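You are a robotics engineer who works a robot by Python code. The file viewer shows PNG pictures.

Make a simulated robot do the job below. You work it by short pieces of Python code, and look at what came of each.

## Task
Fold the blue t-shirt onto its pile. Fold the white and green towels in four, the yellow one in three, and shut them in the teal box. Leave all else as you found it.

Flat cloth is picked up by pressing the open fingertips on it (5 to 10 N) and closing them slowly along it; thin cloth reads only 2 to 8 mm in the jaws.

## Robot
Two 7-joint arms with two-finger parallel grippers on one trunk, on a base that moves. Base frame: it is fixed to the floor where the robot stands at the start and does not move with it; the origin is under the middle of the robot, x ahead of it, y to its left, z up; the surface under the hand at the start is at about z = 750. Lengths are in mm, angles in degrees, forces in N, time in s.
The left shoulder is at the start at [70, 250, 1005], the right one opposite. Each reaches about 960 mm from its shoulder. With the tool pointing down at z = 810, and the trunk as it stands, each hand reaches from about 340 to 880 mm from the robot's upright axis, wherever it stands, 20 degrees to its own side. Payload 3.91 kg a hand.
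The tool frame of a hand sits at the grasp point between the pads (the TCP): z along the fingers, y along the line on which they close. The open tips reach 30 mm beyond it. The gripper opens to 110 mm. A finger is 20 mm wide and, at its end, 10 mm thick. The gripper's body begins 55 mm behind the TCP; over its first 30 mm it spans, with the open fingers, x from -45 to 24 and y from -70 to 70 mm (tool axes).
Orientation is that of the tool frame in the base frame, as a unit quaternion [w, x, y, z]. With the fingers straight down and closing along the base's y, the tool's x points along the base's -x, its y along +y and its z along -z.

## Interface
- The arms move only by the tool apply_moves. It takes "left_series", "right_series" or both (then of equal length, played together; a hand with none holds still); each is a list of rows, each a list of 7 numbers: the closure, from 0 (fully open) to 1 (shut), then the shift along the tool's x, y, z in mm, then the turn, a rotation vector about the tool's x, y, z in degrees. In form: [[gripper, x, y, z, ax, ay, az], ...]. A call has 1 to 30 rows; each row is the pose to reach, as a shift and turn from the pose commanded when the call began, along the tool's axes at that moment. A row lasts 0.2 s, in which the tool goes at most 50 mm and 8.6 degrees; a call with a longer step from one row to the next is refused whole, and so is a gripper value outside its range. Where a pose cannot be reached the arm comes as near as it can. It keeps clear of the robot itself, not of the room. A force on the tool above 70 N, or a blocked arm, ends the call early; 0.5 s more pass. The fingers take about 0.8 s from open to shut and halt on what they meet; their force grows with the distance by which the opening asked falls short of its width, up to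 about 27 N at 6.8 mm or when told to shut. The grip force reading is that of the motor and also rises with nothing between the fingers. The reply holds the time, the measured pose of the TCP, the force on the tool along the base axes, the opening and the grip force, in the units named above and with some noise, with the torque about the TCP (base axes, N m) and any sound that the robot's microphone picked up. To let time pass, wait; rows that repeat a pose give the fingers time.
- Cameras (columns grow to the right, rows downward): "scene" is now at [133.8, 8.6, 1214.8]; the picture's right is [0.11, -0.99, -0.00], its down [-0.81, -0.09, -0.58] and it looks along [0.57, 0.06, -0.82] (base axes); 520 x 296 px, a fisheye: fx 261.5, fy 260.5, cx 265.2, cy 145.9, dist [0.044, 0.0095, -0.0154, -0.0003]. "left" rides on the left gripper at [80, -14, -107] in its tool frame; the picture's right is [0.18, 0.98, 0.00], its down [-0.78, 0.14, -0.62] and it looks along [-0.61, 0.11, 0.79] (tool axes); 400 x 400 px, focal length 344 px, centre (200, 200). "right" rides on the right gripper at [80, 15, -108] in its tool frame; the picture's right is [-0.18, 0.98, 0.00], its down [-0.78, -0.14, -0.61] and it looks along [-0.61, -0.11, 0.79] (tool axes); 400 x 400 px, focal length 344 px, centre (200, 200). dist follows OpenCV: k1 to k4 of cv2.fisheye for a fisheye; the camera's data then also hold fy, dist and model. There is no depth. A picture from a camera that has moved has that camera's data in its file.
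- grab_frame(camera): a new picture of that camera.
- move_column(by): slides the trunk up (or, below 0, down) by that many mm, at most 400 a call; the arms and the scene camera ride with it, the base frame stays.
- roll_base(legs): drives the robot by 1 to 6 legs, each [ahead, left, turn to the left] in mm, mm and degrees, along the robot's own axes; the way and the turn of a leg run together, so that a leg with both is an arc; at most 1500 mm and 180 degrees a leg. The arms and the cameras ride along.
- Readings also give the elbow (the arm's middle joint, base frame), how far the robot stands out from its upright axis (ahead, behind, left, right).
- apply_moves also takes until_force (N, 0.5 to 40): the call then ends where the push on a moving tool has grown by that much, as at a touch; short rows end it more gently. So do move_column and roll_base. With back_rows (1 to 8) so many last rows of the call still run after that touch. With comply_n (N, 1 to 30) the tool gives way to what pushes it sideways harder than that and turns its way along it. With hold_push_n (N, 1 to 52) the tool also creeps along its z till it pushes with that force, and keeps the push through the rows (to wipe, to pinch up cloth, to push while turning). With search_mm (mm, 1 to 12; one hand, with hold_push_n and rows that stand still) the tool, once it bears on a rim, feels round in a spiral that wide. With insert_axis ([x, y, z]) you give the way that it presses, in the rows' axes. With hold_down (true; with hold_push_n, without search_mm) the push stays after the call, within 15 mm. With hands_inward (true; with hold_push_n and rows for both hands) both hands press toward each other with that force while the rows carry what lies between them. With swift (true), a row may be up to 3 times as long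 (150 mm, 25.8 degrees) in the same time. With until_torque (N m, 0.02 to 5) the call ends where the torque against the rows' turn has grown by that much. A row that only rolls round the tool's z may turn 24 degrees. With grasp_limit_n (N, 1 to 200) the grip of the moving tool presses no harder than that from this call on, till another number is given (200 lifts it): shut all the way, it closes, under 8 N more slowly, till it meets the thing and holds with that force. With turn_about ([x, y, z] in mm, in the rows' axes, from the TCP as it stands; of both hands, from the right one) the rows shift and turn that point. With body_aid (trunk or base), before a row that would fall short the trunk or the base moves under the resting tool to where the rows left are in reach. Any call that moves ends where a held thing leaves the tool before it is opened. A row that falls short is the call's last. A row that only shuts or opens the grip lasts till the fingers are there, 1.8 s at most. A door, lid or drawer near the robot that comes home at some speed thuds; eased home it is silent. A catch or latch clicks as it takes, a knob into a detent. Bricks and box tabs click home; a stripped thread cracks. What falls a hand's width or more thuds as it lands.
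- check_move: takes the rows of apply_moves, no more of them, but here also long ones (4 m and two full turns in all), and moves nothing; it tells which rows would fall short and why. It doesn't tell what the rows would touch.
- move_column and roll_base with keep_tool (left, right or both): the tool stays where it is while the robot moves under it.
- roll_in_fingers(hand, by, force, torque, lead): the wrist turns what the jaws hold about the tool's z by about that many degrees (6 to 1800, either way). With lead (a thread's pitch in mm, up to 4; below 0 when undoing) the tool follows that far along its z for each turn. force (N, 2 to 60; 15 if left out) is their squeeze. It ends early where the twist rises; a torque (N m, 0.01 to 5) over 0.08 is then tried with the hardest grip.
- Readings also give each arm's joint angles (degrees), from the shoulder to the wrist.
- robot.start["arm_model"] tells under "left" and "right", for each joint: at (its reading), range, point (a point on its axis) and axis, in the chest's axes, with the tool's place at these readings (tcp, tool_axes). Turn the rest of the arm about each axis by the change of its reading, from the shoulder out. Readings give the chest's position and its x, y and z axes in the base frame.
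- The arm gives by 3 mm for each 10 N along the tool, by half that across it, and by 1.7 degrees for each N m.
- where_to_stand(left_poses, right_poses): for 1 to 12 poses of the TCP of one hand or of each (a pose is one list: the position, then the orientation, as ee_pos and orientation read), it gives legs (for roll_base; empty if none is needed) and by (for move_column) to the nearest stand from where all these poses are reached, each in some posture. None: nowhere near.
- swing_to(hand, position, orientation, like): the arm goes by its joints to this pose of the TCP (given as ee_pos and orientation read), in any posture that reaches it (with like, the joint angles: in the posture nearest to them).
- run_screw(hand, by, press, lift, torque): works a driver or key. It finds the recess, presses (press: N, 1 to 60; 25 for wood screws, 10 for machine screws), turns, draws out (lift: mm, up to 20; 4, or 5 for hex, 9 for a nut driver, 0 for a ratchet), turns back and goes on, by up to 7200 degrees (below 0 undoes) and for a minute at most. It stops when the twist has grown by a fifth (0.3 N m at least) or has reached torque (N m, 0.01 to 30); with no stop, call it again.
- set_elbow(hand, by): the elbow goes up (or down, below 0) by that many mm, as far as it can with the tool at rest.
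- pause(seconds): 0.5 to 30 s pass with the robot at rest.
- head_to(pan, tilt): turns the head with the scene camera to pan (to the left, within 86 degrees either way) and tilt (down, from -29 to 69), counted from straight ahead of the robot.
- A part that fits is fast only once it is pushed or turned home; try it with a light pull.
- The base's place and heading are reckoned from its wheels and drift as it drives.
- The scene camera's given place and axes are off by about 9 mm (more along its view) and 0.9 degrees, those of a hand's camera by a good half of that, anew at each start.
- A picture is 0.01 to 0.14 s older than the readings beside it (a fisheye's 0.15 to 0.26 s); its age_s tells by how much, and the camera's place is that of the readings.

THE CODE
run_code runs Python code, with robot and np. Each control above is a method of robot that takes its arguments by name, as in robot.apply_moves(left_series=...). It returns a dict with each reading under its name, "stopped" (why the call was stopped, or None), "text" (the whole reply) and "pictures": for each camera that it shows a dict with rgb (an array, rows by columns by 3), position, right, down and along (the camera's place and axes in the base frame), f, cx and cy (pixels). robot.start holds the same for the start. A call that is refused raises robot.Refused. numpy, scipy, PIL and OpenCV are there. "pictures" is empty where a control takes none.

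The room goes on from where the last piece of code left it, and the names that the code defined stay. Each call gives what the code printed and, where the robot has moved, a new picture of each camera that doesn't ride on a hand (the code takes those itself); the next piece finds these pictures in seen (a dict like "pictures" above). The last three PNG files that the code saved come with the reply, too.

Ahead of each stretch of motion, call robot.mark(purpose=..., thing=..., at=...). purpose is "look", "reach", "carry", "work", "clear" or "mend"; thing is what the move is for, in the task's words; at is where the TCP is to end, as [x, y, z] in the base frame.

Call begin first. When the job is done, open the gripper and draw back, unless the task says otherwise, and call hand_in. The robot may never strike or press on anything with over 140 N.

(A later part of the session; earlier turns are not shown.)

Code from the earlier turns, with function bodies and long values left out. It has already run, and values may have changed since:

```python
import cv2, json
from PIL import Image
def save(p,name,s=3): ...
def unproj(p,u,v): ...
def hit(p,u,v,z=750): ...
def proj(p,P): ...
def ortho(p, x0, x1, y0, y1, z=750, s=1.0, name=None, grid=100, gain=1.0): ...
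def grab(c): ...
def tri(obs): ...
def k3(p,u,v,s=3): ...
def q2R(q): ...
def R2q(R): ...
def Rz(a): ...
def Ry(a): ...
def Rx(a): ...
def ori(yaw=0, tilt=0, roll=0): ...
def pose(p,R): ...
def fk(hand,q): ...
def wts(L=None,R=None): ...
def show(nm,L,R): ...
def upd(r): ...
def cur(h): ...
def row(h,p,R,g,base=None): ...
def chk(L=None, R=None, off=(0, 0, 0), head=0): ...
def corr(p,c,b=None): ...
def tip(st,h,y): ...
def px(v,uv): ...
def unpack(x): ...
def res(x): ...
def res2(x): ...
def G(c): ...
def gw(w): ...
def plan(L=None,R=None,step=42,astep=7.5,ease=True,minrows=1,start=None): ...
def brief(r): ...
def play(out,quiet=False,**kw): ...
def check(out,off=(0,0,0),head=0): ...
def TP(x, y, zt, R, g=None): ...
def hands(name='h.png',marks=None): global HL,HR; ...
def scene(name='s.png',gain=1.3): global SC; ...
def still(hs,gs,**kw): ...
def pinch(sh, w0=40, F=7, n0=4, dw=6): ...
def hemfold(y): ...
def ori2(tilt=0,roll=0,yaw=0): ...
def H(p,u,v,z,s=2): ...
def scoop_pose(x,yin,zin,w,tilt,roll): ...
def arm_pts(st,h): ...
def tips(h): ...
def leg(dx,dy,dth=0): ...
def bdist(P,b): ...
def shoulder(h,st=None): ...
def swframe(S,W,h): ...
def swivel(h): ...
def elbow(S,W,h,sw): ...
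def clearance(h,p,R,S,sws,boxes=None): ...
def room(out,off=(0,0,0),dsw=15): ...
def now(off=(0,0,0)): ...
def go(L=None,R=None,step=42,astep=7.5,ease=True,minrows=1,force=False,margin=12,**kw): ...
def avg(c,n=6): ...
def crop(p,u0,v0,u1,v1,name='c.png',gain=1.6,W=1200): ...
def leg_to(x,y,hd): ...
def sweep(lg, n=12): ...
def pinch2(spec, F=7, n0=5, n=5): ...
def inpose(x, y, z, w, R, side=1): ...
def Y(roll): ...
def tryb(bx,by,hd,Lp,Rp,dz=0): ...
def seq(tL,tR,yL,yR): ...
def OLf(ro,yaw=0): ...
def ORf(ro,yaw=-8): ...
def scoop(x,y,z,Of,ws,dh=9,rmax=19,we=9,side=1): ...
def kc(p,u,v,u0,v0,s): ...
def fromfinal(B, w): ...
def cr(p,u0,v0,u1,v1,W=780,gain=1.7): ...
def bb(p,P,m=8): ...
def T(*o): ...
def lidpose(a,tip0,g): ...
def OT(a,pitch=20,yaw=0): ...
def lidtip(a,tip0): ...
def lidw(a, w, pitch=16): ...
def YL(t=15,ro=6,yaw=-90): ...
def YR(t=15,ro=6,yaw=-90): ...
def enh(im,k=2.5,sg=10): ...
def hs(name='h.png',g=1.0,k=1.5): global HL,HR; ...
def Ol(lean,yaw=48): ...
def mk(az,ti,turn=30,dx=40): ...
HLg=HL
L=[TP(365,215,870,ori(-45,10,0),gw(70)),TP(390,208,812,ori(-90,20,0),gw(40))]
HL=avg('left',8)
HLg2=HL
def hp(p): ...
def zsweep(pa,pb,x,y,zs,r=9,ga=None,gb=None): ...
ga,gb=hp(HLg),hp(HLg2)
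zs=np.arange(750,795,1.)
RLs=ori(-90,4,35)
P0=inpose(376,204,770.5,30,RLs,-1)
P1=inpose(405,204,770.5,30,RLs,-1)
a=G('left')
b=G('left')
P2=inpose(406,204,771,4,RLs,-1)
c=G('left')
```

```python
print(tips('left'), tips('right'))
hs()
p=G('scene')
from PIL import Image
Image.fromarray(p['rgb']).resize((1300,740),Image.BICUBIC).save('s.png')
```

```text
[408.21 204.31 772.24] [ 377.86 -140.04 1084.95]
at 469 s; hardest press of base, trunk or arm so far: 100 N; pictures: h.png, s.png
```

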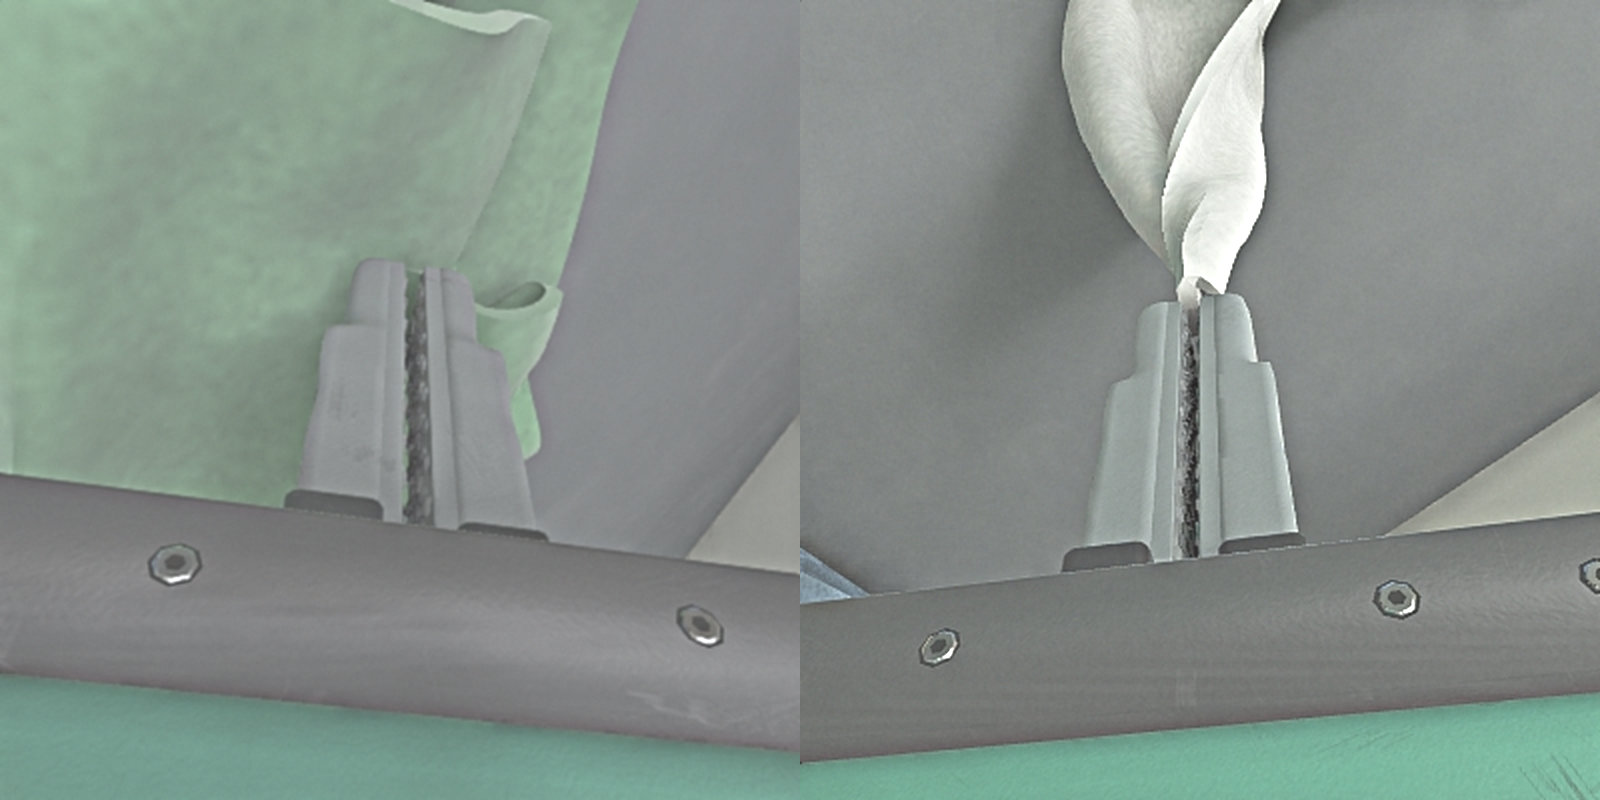

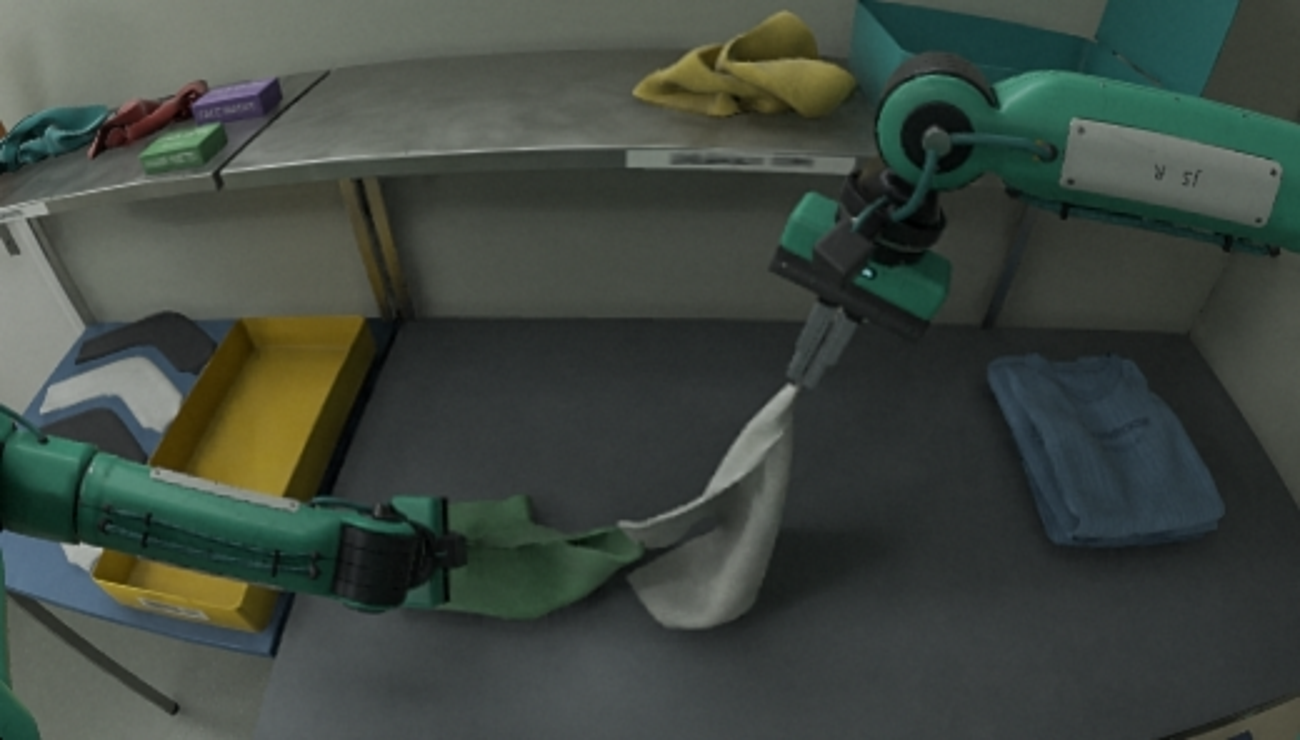

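```python
robot.mark(purpose='carry',thing='green and white towels',at=[385,245,1110])
Lw=[TP(402,205,850,ori(-90,6,25),1),TP(385,225,1085,ori(-90,15,5),1)]
Rw=[TP(379,-145,1085,ori(-10,-3,10),1),TP(382,-170,1085,ori(40,8,8),1)]
out=plan(Lw,Rw,35,7.5); print(check(out),room(out))
r=go(Lw,Rw,step=35)
scene(); hs()
```

```text
every row is in reach {'left': (94, 'hand/shelf', 9), 'right': (82, 'hand/shelf', 10)}
t=471.7 stop=None
 left p=[382.3, 233.1, 1113.0] F=[-1.2, -0.5, -1.0] w=2.6 gf=27.5 q=[117, 62, -108, 118, 108, -74, -36] elb=[130, 572, 1299]
 right p=[380.6, -175.3, 1113.9] F=[-0.2, 0.4, 0.1] w=2.4 gf=26.8 q=[111, 46, -101, 116, -72, 77, -154] elb=[213, -547, 1310]
 chest [-124.5, -19.6, 1210.5] base [-126.6, -17.7, -0.1]
 left joints allow a turn about the tool's z of: [130.0, -220.0] | right joints allow a turn about the tool's z of: [340.0, -20.0] | hardest press of base, trunk or arm so far: 100 N | stops so far: 1
at 475 s; hardest press of base, trunk or arm so far: 100 N; pictures: scene, s.png, h.png
```

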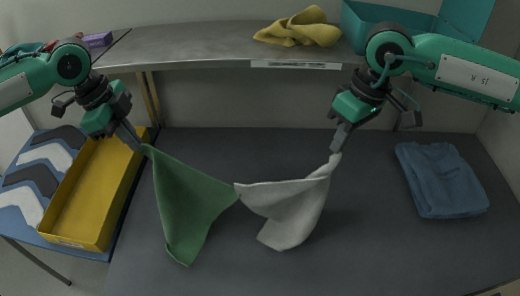

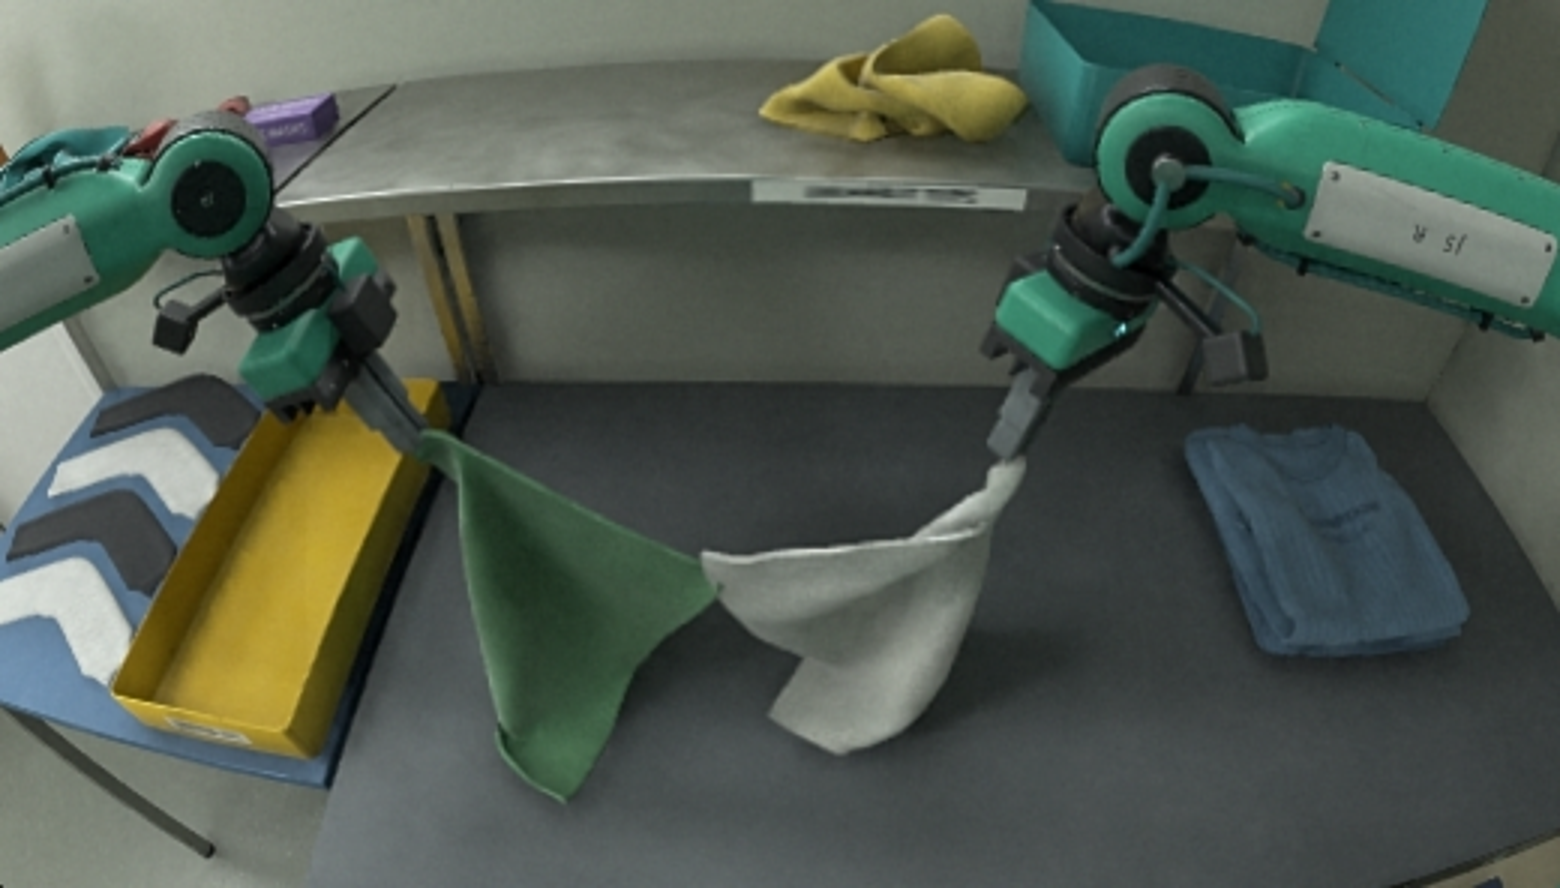

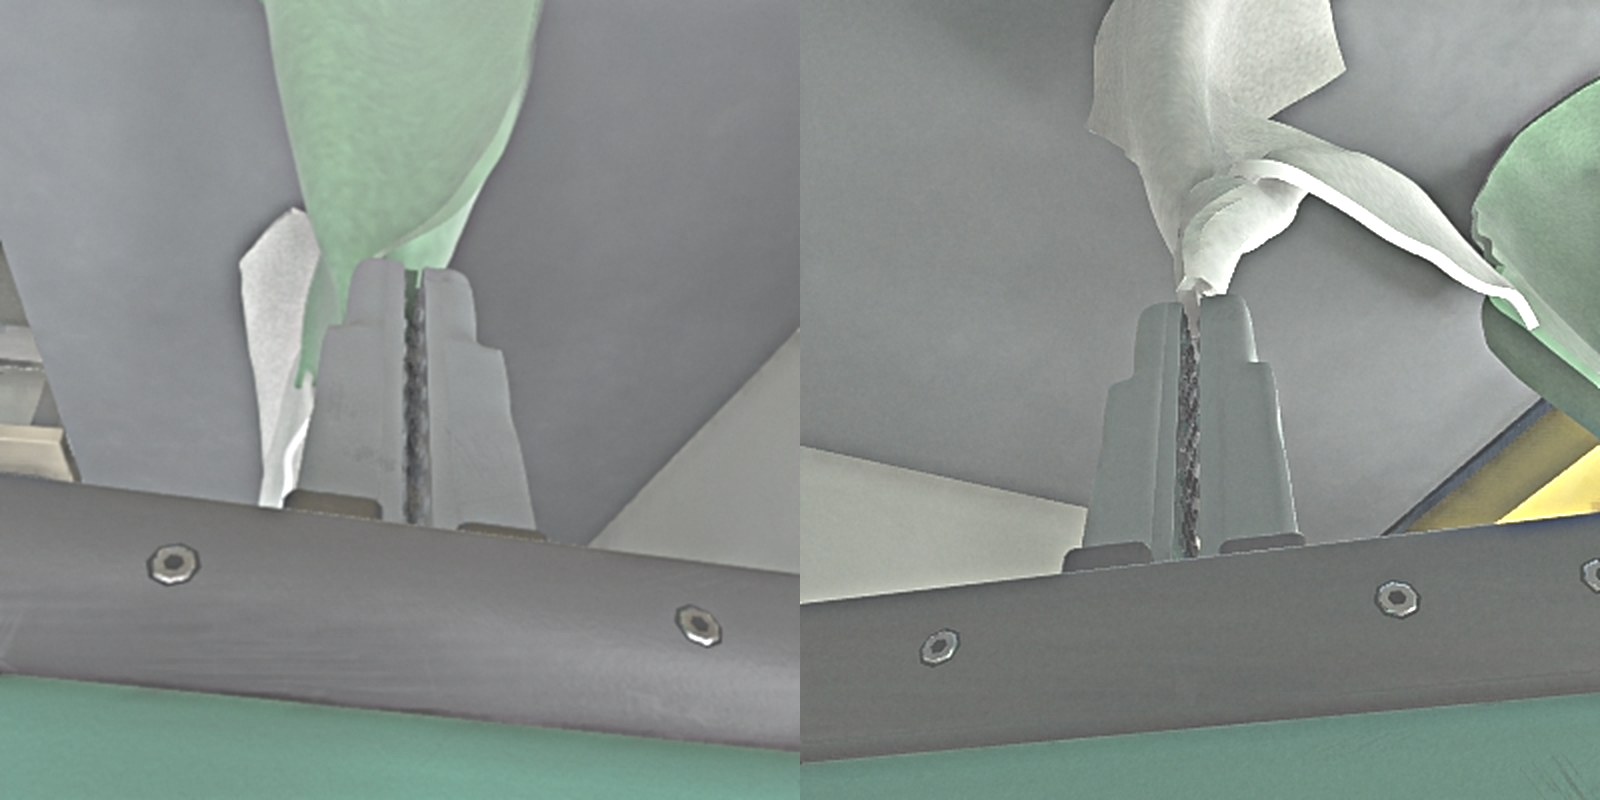

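```python
S1=avg('scene',6); R1=avg('right',6); L1=avg('left',6)
Image.fromarray(np.hstack([enh(cr(R1,130,30,330,200,900,0.95),2),enh(cr(S1,270,120,370,205,900,1.7),2)])).save('a.png')
Image.fromarray(enh(cr(S1,120,110,380,280,1560,1.8),1.5)).save('b.png')
print(T((R1,(1535-800)/2,325/2),(S1,703/3,552/3)))
```

```text
(array([378.5,  34.9, 980.3]), [0.3, 0.3])
at 475 s; hardest press of base, trunk or arm so far: 100 N; pictures: a.png, b.png
```

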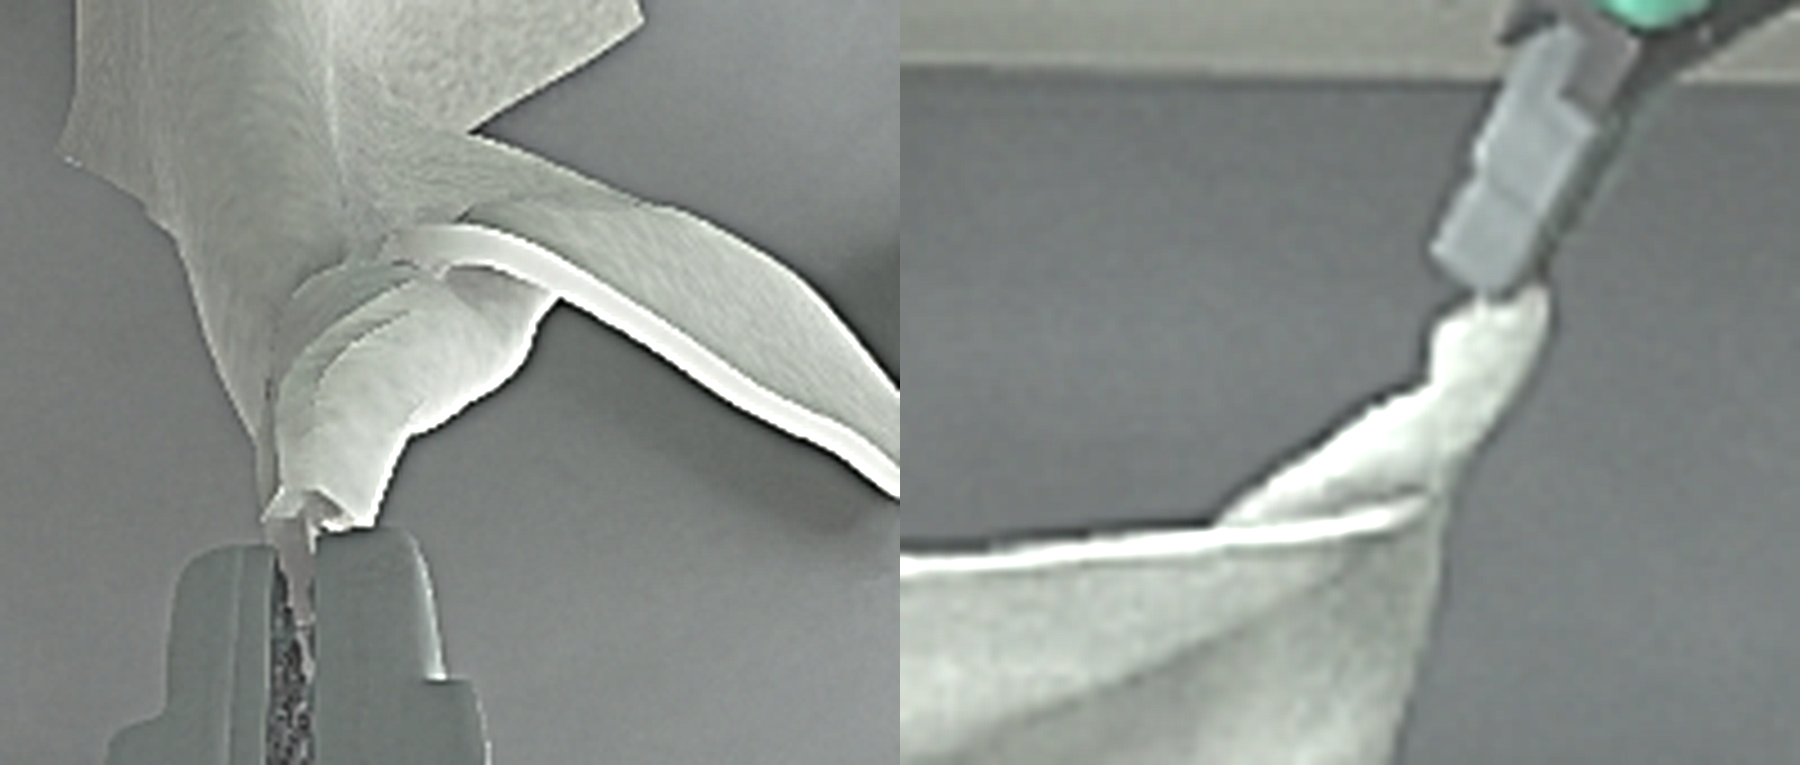

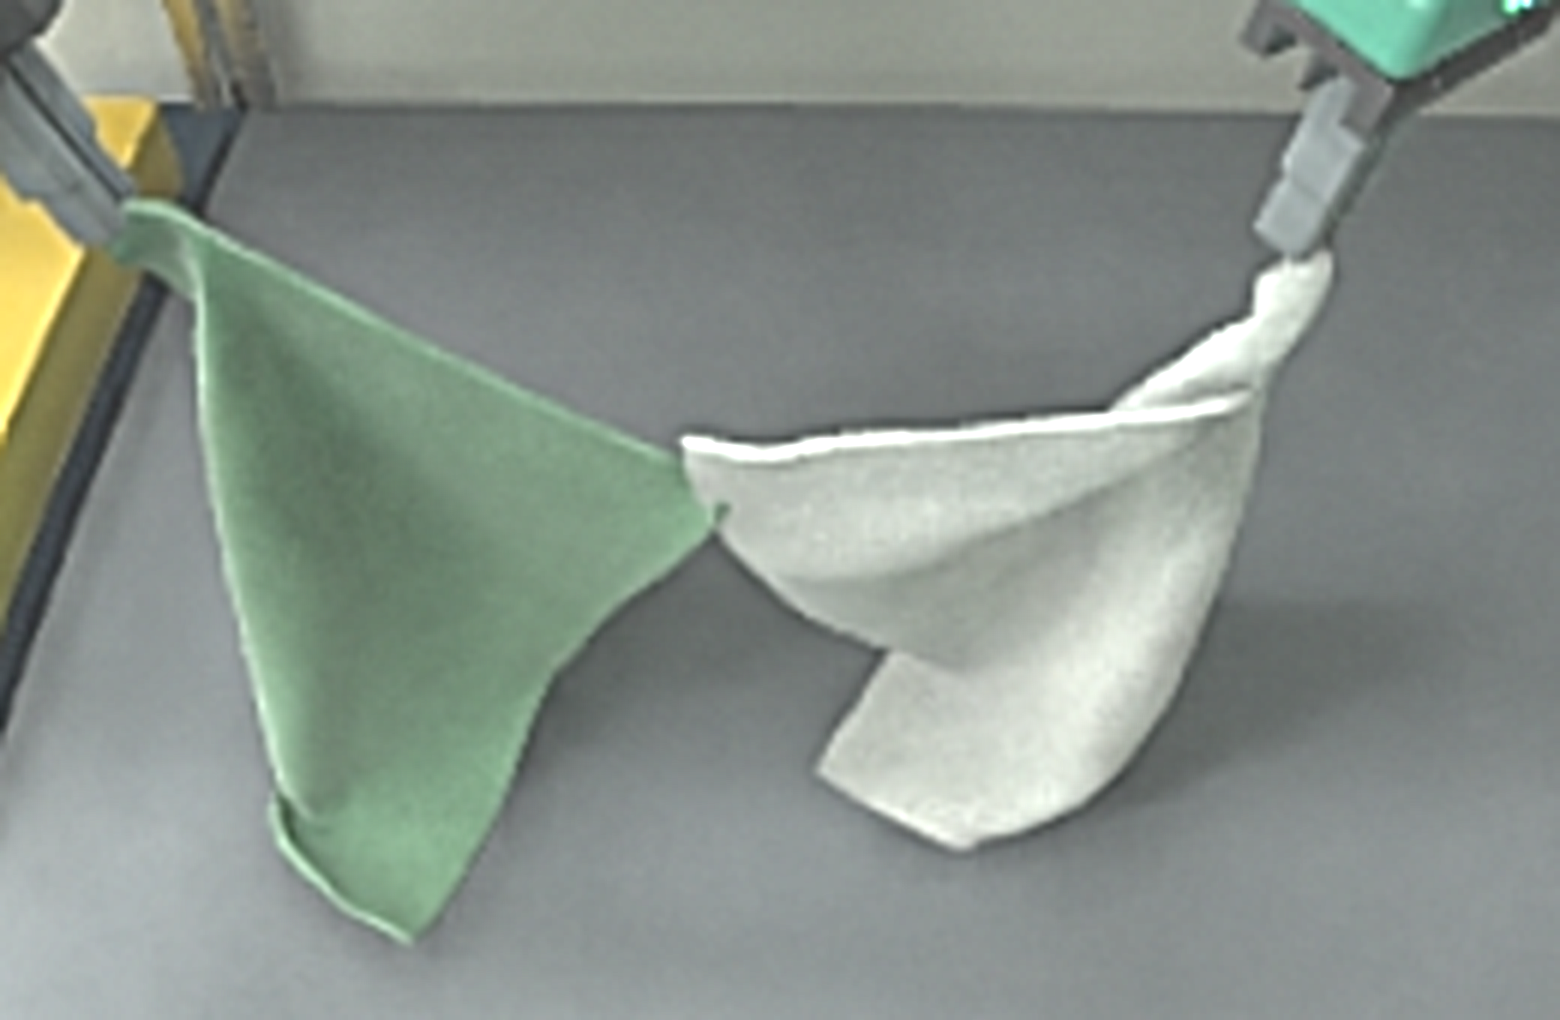

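```python
robot.mark(purpose='work',thing='white towel',at=[382,-215,1115])
Lw=[TP(385,235,1087,ori(-90,15,5),1),TP(385,245,1090,ori(-90,18,5),1)]
Rw=[TP(382,-185,1087,ori(-25,0,8),1),TP(382,-205,1090,ori(-90,-12,5),1)]
out=plan(Lw,Rw,35,8); print(check(out),room(out))
r=go(Lw,Rw,step=35,astep=8)
S1=avg('scene',5); R1=avg('right',4); L1=avg('left',4)
Image.fromarray(np.hstack([enh(cr(R1,0,0,400,400,800,0.95),2),enh(cr(S1,230,110,400,280,800,1.7),2)])).save('a.png')
```

```text
every row is in reach {'left': (94, 'hand/shelf', 0), 'right': (82, 'hand/shelf', 11)}
t=479.1 stop=None
 left p=[383.3, 253.7, 1117.4] F=[-1.0, -0.4, 0.0] w=2.6 gf=26.8 q=[116, 65, -107, 117, 110, -74, -40] elb=[112, 584, 1288]
 right p=[380.1, -211.7, 1117.7] F=[-0.1, 0.6, 0.0] w=2.4 gf=27.0 q=[122, 51, -113, 118, -71, 70, -28] elb=[171, -569, 1343]
 chest [-124.6, -19.7, 1210.2] base [-126.6, -17.7, -0.1]
 left joints allow a turn about the tool's z of: [130.0, -220.0] | right joints allow a turn about the tool's z of: [210.0, -140.0] | hardest press of base, trunk or arm so far: 100 N | stops so far: 1
at 480 s; hardest press of base, trunk or arm so far: 100 N; pictures: scene, a.png
```

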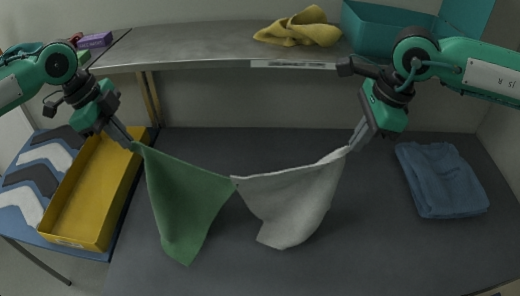

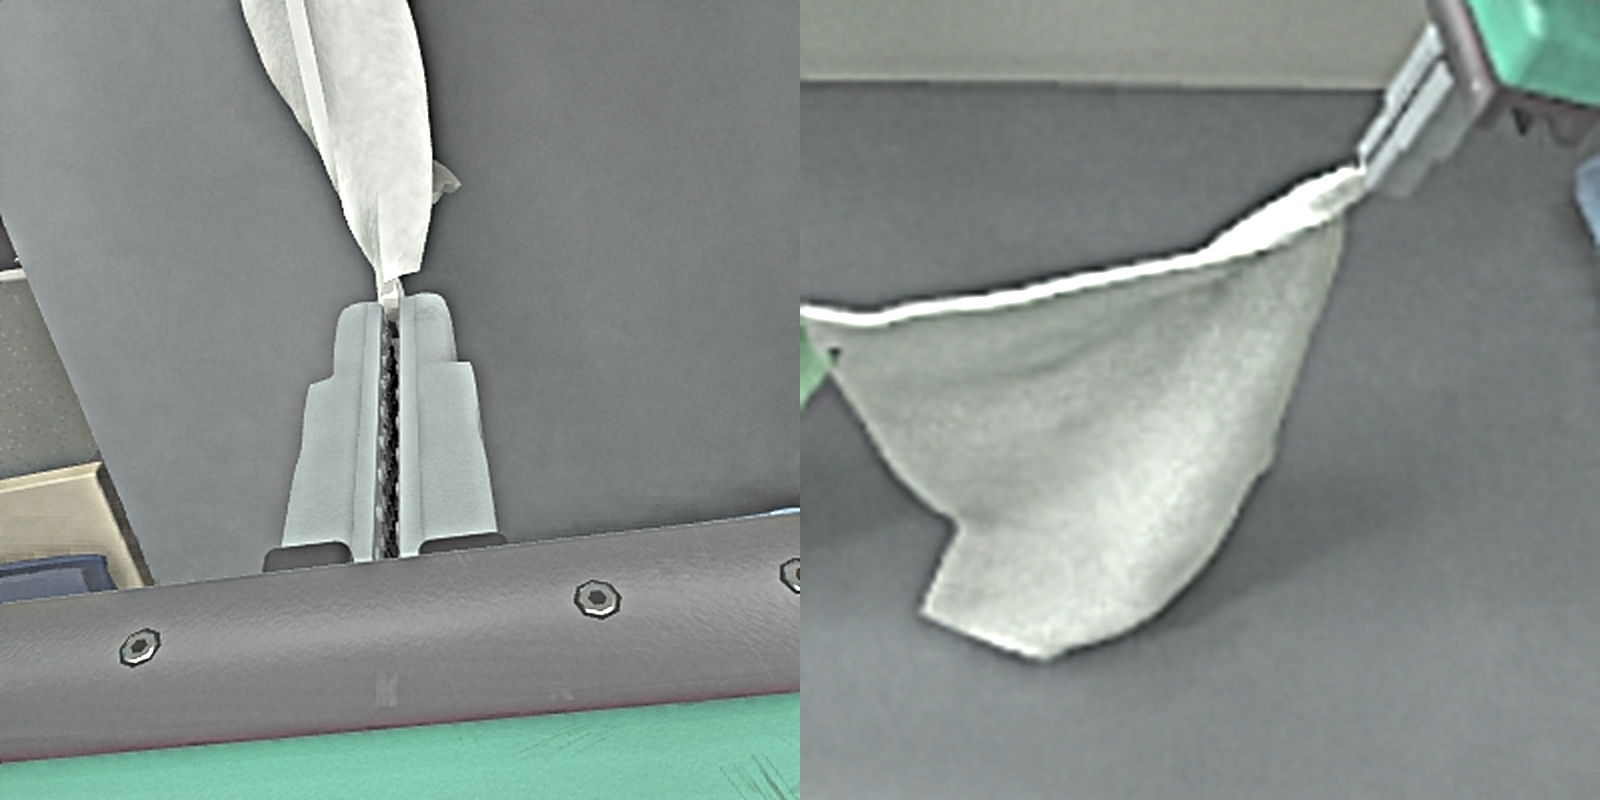

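```python
robot.mark(purpose='work',thing='white towel',at=[382,-240,1115])
Lw=[TP(385,250,1090,ori(-90,20,5),1),TP(385,255,1090,ori(-90,22,5),1)]
Rw=[TP(382,-220,1090,ori(-178,0,-12),1),TP(382,-235,1090,ori(-265,18,-5),1)]
out=plan(Lw,Rw,35,8); print(check(out),room(out))
r=go(Lw,Rw,step=35,astep=8)
S1=avg('scene',5); R1=avg('right',4); L1=avg('left',4)
Image.fromarray(np.hstack([enh(cr(R1,0,0,400,400,800,0.95),2),enh(cr(L1,0,0,400,400,800,0.95),2)])).save('a.png')
Image.fromarray(enh(cr(S1,110,110,400,280,1560,1.8),1.5)).save('b.png')
```

```text
every row is in reach {'left': (93, 'hand/shelf', 0), 'right': (57, 'hand/shelf', 13)}
t=484.7 stop=None
 left p=[382.2, 265.7, 1116.3] F=[-0.5, -1.8, -0.3] w=2.6 gf=26.5 q=[115, 68, -106, 116, 112, -72, -43] elb=[95, 594, 1276]
 right p=[380.3, -243.8, 1117.7] F=[0.1, 1.1, 0.1] w=2.4 gf=26.8 q=[131, 55, -126, 117, -61, 62, 136] elb=[134, -587, 1362]
 chest [-124.8, -19.7, 1210.7] base [-126.6, -17.7, -0.1]
 left joints allow a turn about the tool's z of: [130.0, -220.0] | right joints allow a turn about the tool's z of: [40.0, -310.0] | hardest press of base, trunk or arm so far: 100 N | stops so far: 1
at 486 s; hardest press of base, trunk or arm so far: 100 N; pictures: scene, a.png, b.png
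```

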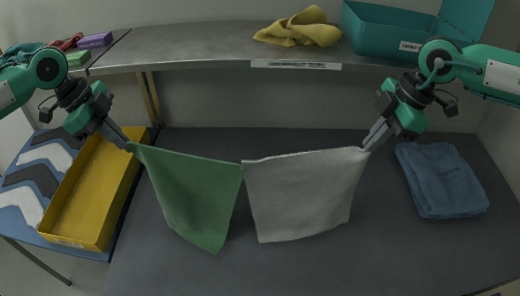

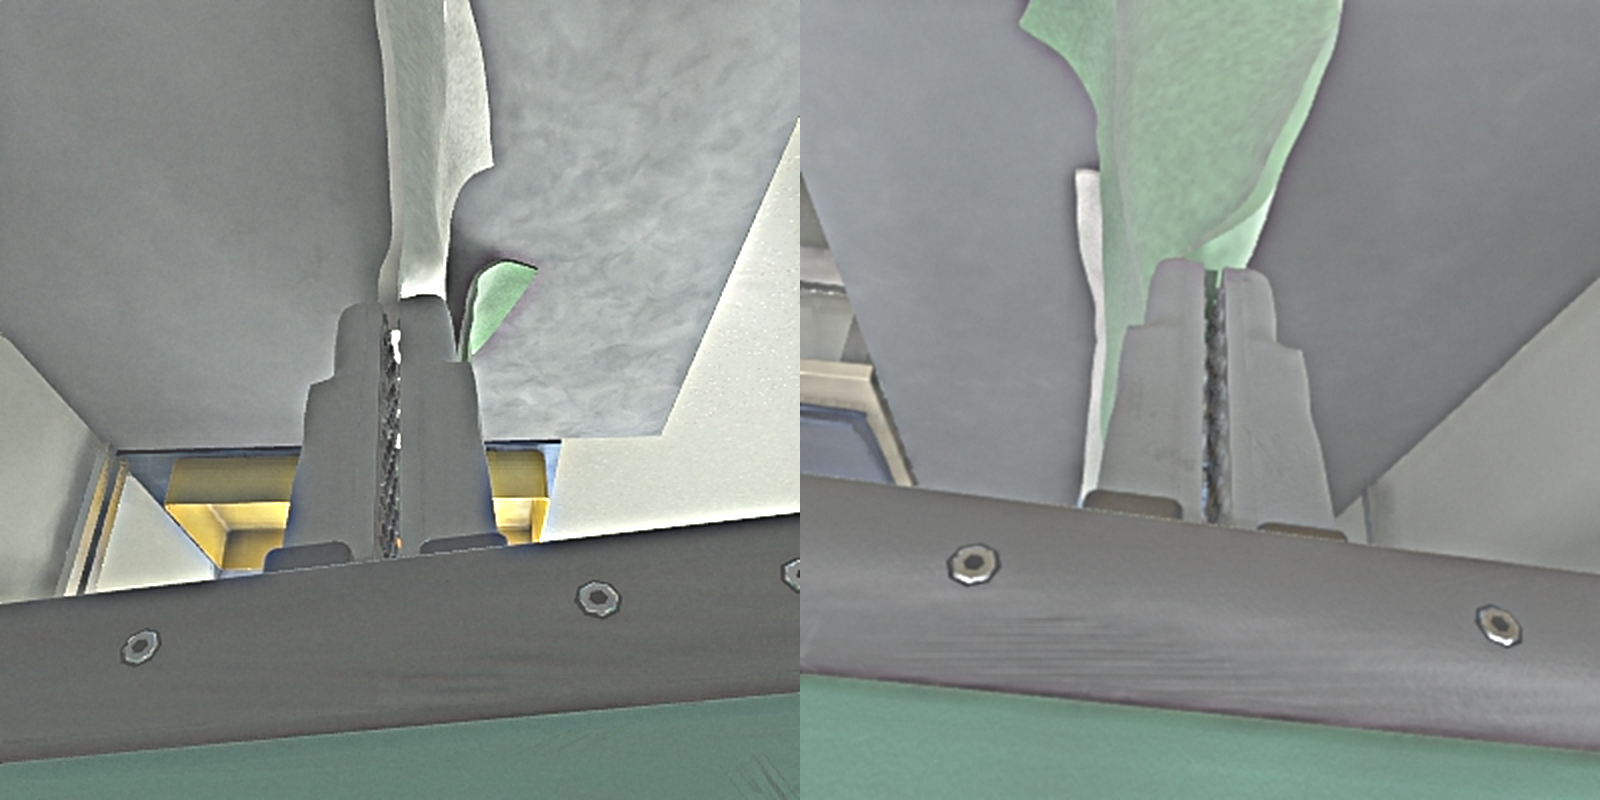

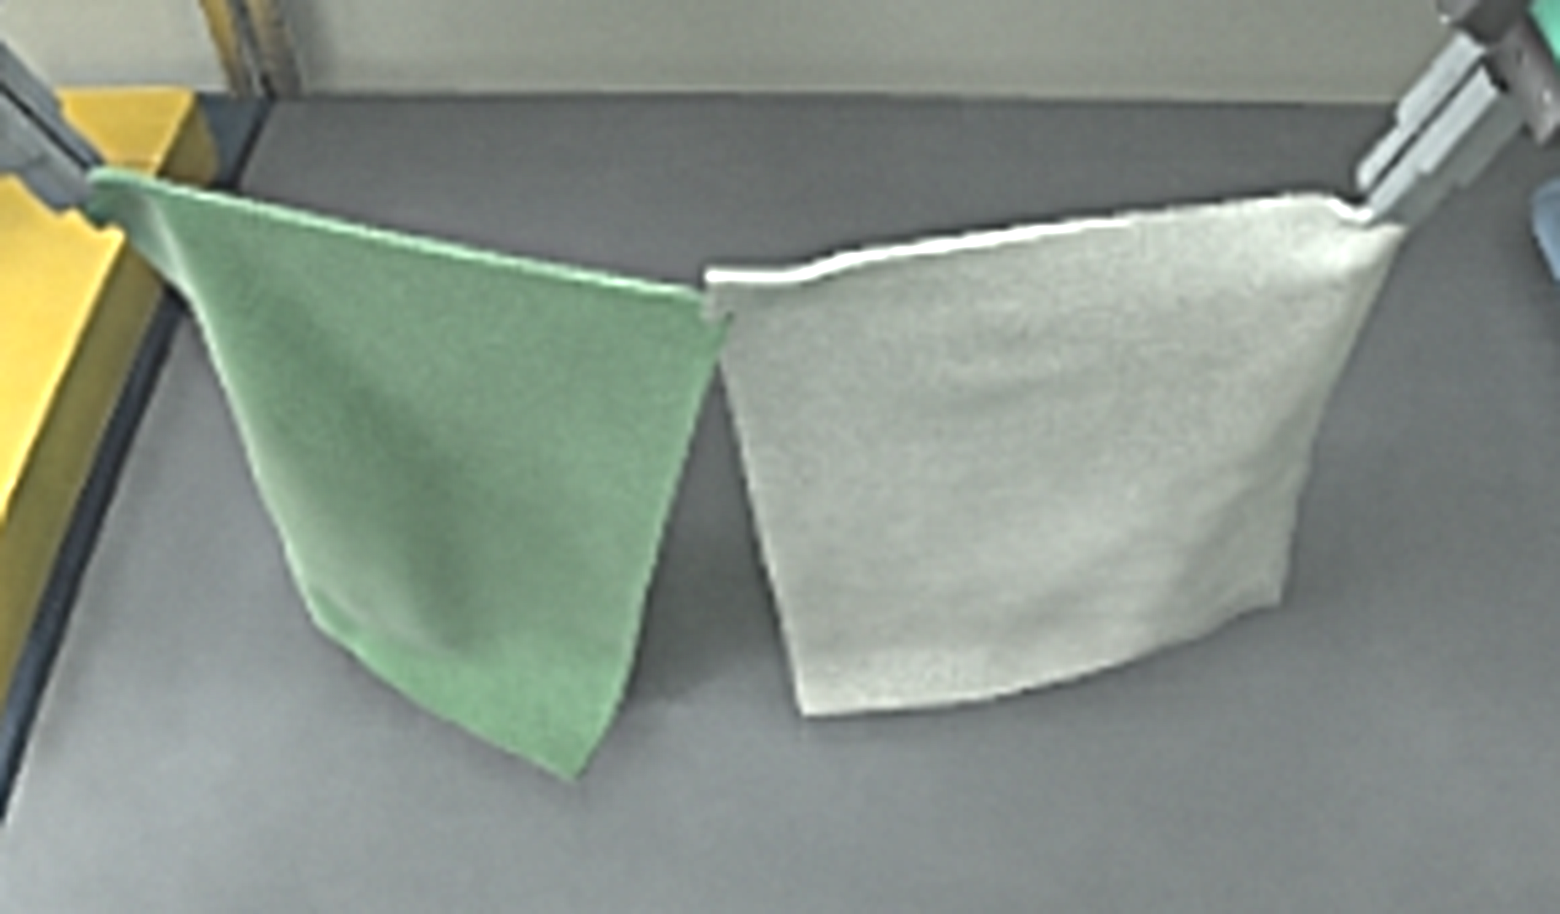

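```python
k=1560/290
def bs(u,v): return (S1,110+u/k,110+v/k)
def hitx(p,u,v,x):
    d=np.asarray(unproj(p,u-.5,v-.5)).reshape(3); o=np.asarray(p['position']); return o+d*(x-o[0])/d[0]
for nm,(u,v) in dict(wTL=(706,270),wTR=(1403,228),wtop=(1310,193),wBL=(803,714),wBR=(1280,600),gTR=(733,315),gTL=(90,178),gBR=(575,778),gBL=(318,622)).items():
    print(nm,hitx(*bs(u,v),383).round())
print('wBL',T(bs(803,714),(L1,138,85)))
print('wBR',T(bs(1280,600),(R1,247,83)))
print('gBR',T(bs(575,778),(R1,269,134)),T(bs(575,778),(L1,110,12)))
print(tips('left'),tips('right'))
Image.fromarray(np.hstack([enh(cr(L1,130,40,290,200,800,0.95),2.5),enh(cr(S1,115,130,175,190,800,1.8),2)])).save('a.png')
```

```text
wTL [ 383.   16. 1053.]
wTR [ 383. -245. 1077.]
wtop [ 383. -203. 1095.]
wBL [383. -17. 673.]
wBR [ 383. -267.  800.]
gTR [ 383.    7. 1028.]
gTL [ 383.  249. 1098.]
gBR [383. 132. 564.]
gBL [383. 248. 764.]
wBL (array([342.7, -19.1, 763.7]), [2.0, 2.0])
wBR (array([ 327. , -197.2,  957. ]), [31.8, 31.8])
gBR (array([302.8,  95.6, 757.5]), [1.4, 1.4]) (array([303.2,  94.1, 764.5]), [2.2, 2.2])
[ 384.86  254.9  1089.52] [ 381.98 -234.59 1090.25]
at 486 s; hardest press of base, trunk or arm so far: 100 N; pictures: a.png
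```

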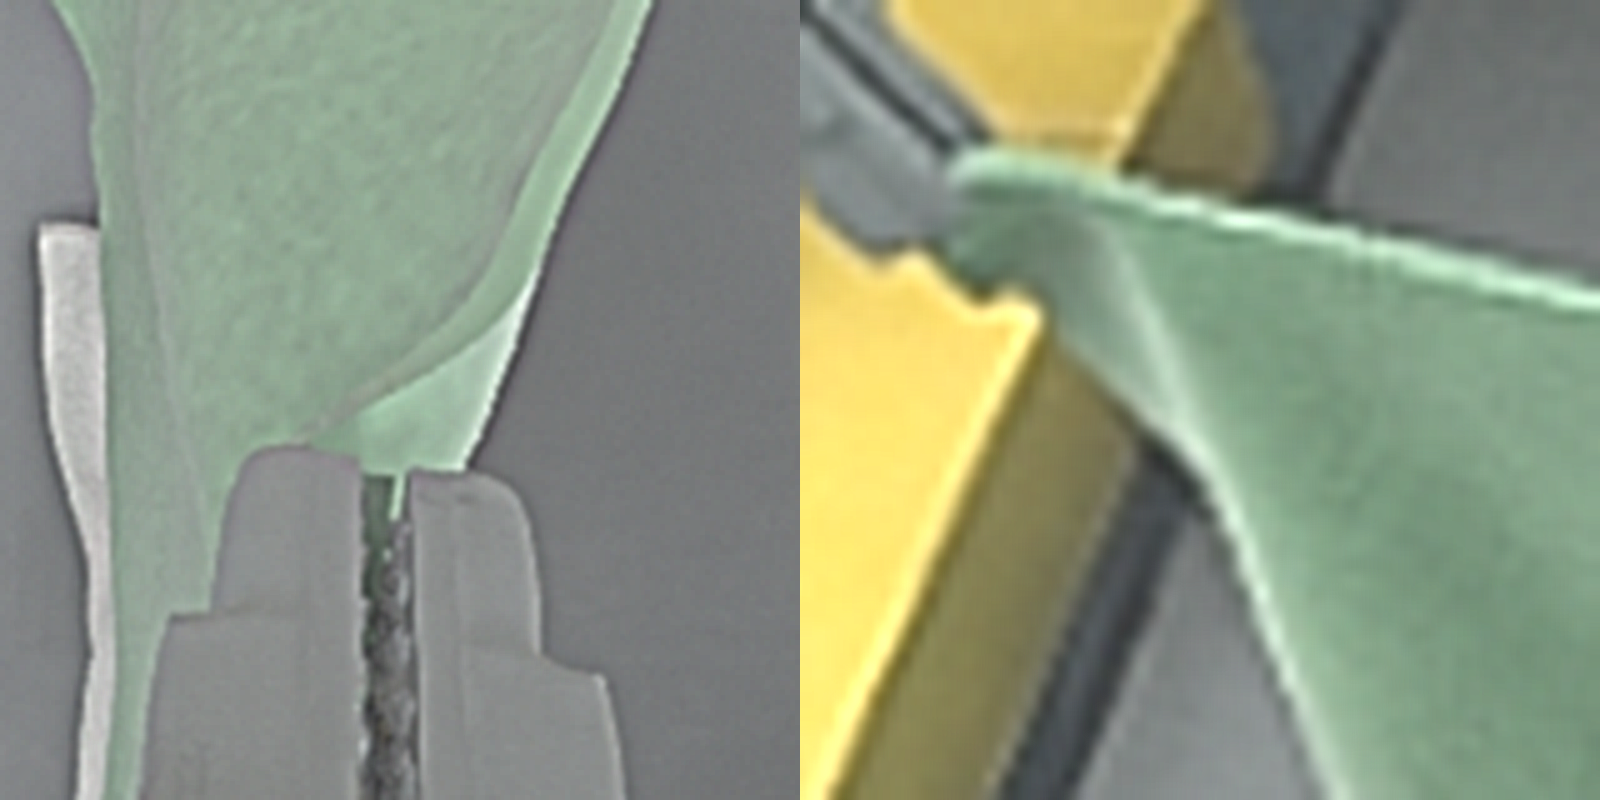

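```python
robot.mark(purpose='work',thing='green and white towels',at=[383,290,1130])
Lw=[TP(384,280,1105,ori(-90,28,5),1)]
Rw=[TP(383,-255,1105,ori(-268,25,-5),1)]
r=go(Lw,Rw,step=8,astep=3,until_force=4)
S1=avg('scene',5); R1=avg('right',4); L1=avg('left',4)
Image.fromarray(np.hstack([enh(cr(R1,0,0,400,400,800,0.95),2),enh(cr(L1,0,0,400,400,800,0.95),2)])).save('a.png')
Image.fromarray(enh(cr(S1,110,110,400,280,1560,1.8),1.5)).save('b.png')
print(tips('left'),tips('right'))
```

```text
t=488.3 stop=stopped in row 5 (left hand): the force on the tool changed by as much as was asked; the commanded pose now lies on the row's line, as far along as the tool got
 left p=[382.0, 286.2, 1128.2] F=[-0.6, -5.0, -1.1] w=2.6 gf=26.9 q=[114, 72, -104, 114, 117, -73, -49] elb=[74, 604, 1264]
 right p=[380.3, -260.0, 1128.7] F=[0.1, 4.1, 0.1] w=2.4 gf=26.8 q=[130, 60, -125, 117, -59, 62, 134] elb=[112, -607, 1343]
 chest [-124.9, -19.6, 1210.7] base [-126.6, -17.7, -0.1]
 left joints allow a turn about the tool's z of: [120.0, -230.0] | right joints allow a turn about the tool's z of: [40.0, -310.0] | hardest press of base, trunk or arm so far: 100 N | stops so far: 1 | stopped in row 5 (left hand): the force on the tool changed by as much as was asked; the commanded pose now lies on the row's line, as far along as the tool got
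[ 384.49  272.85 1102.58] [ 382.29 -248.18 1102.29]
at 491 s; hardest press of base, trunk or arm so far: 100 N; pictures: scene, a.png, b.png
```

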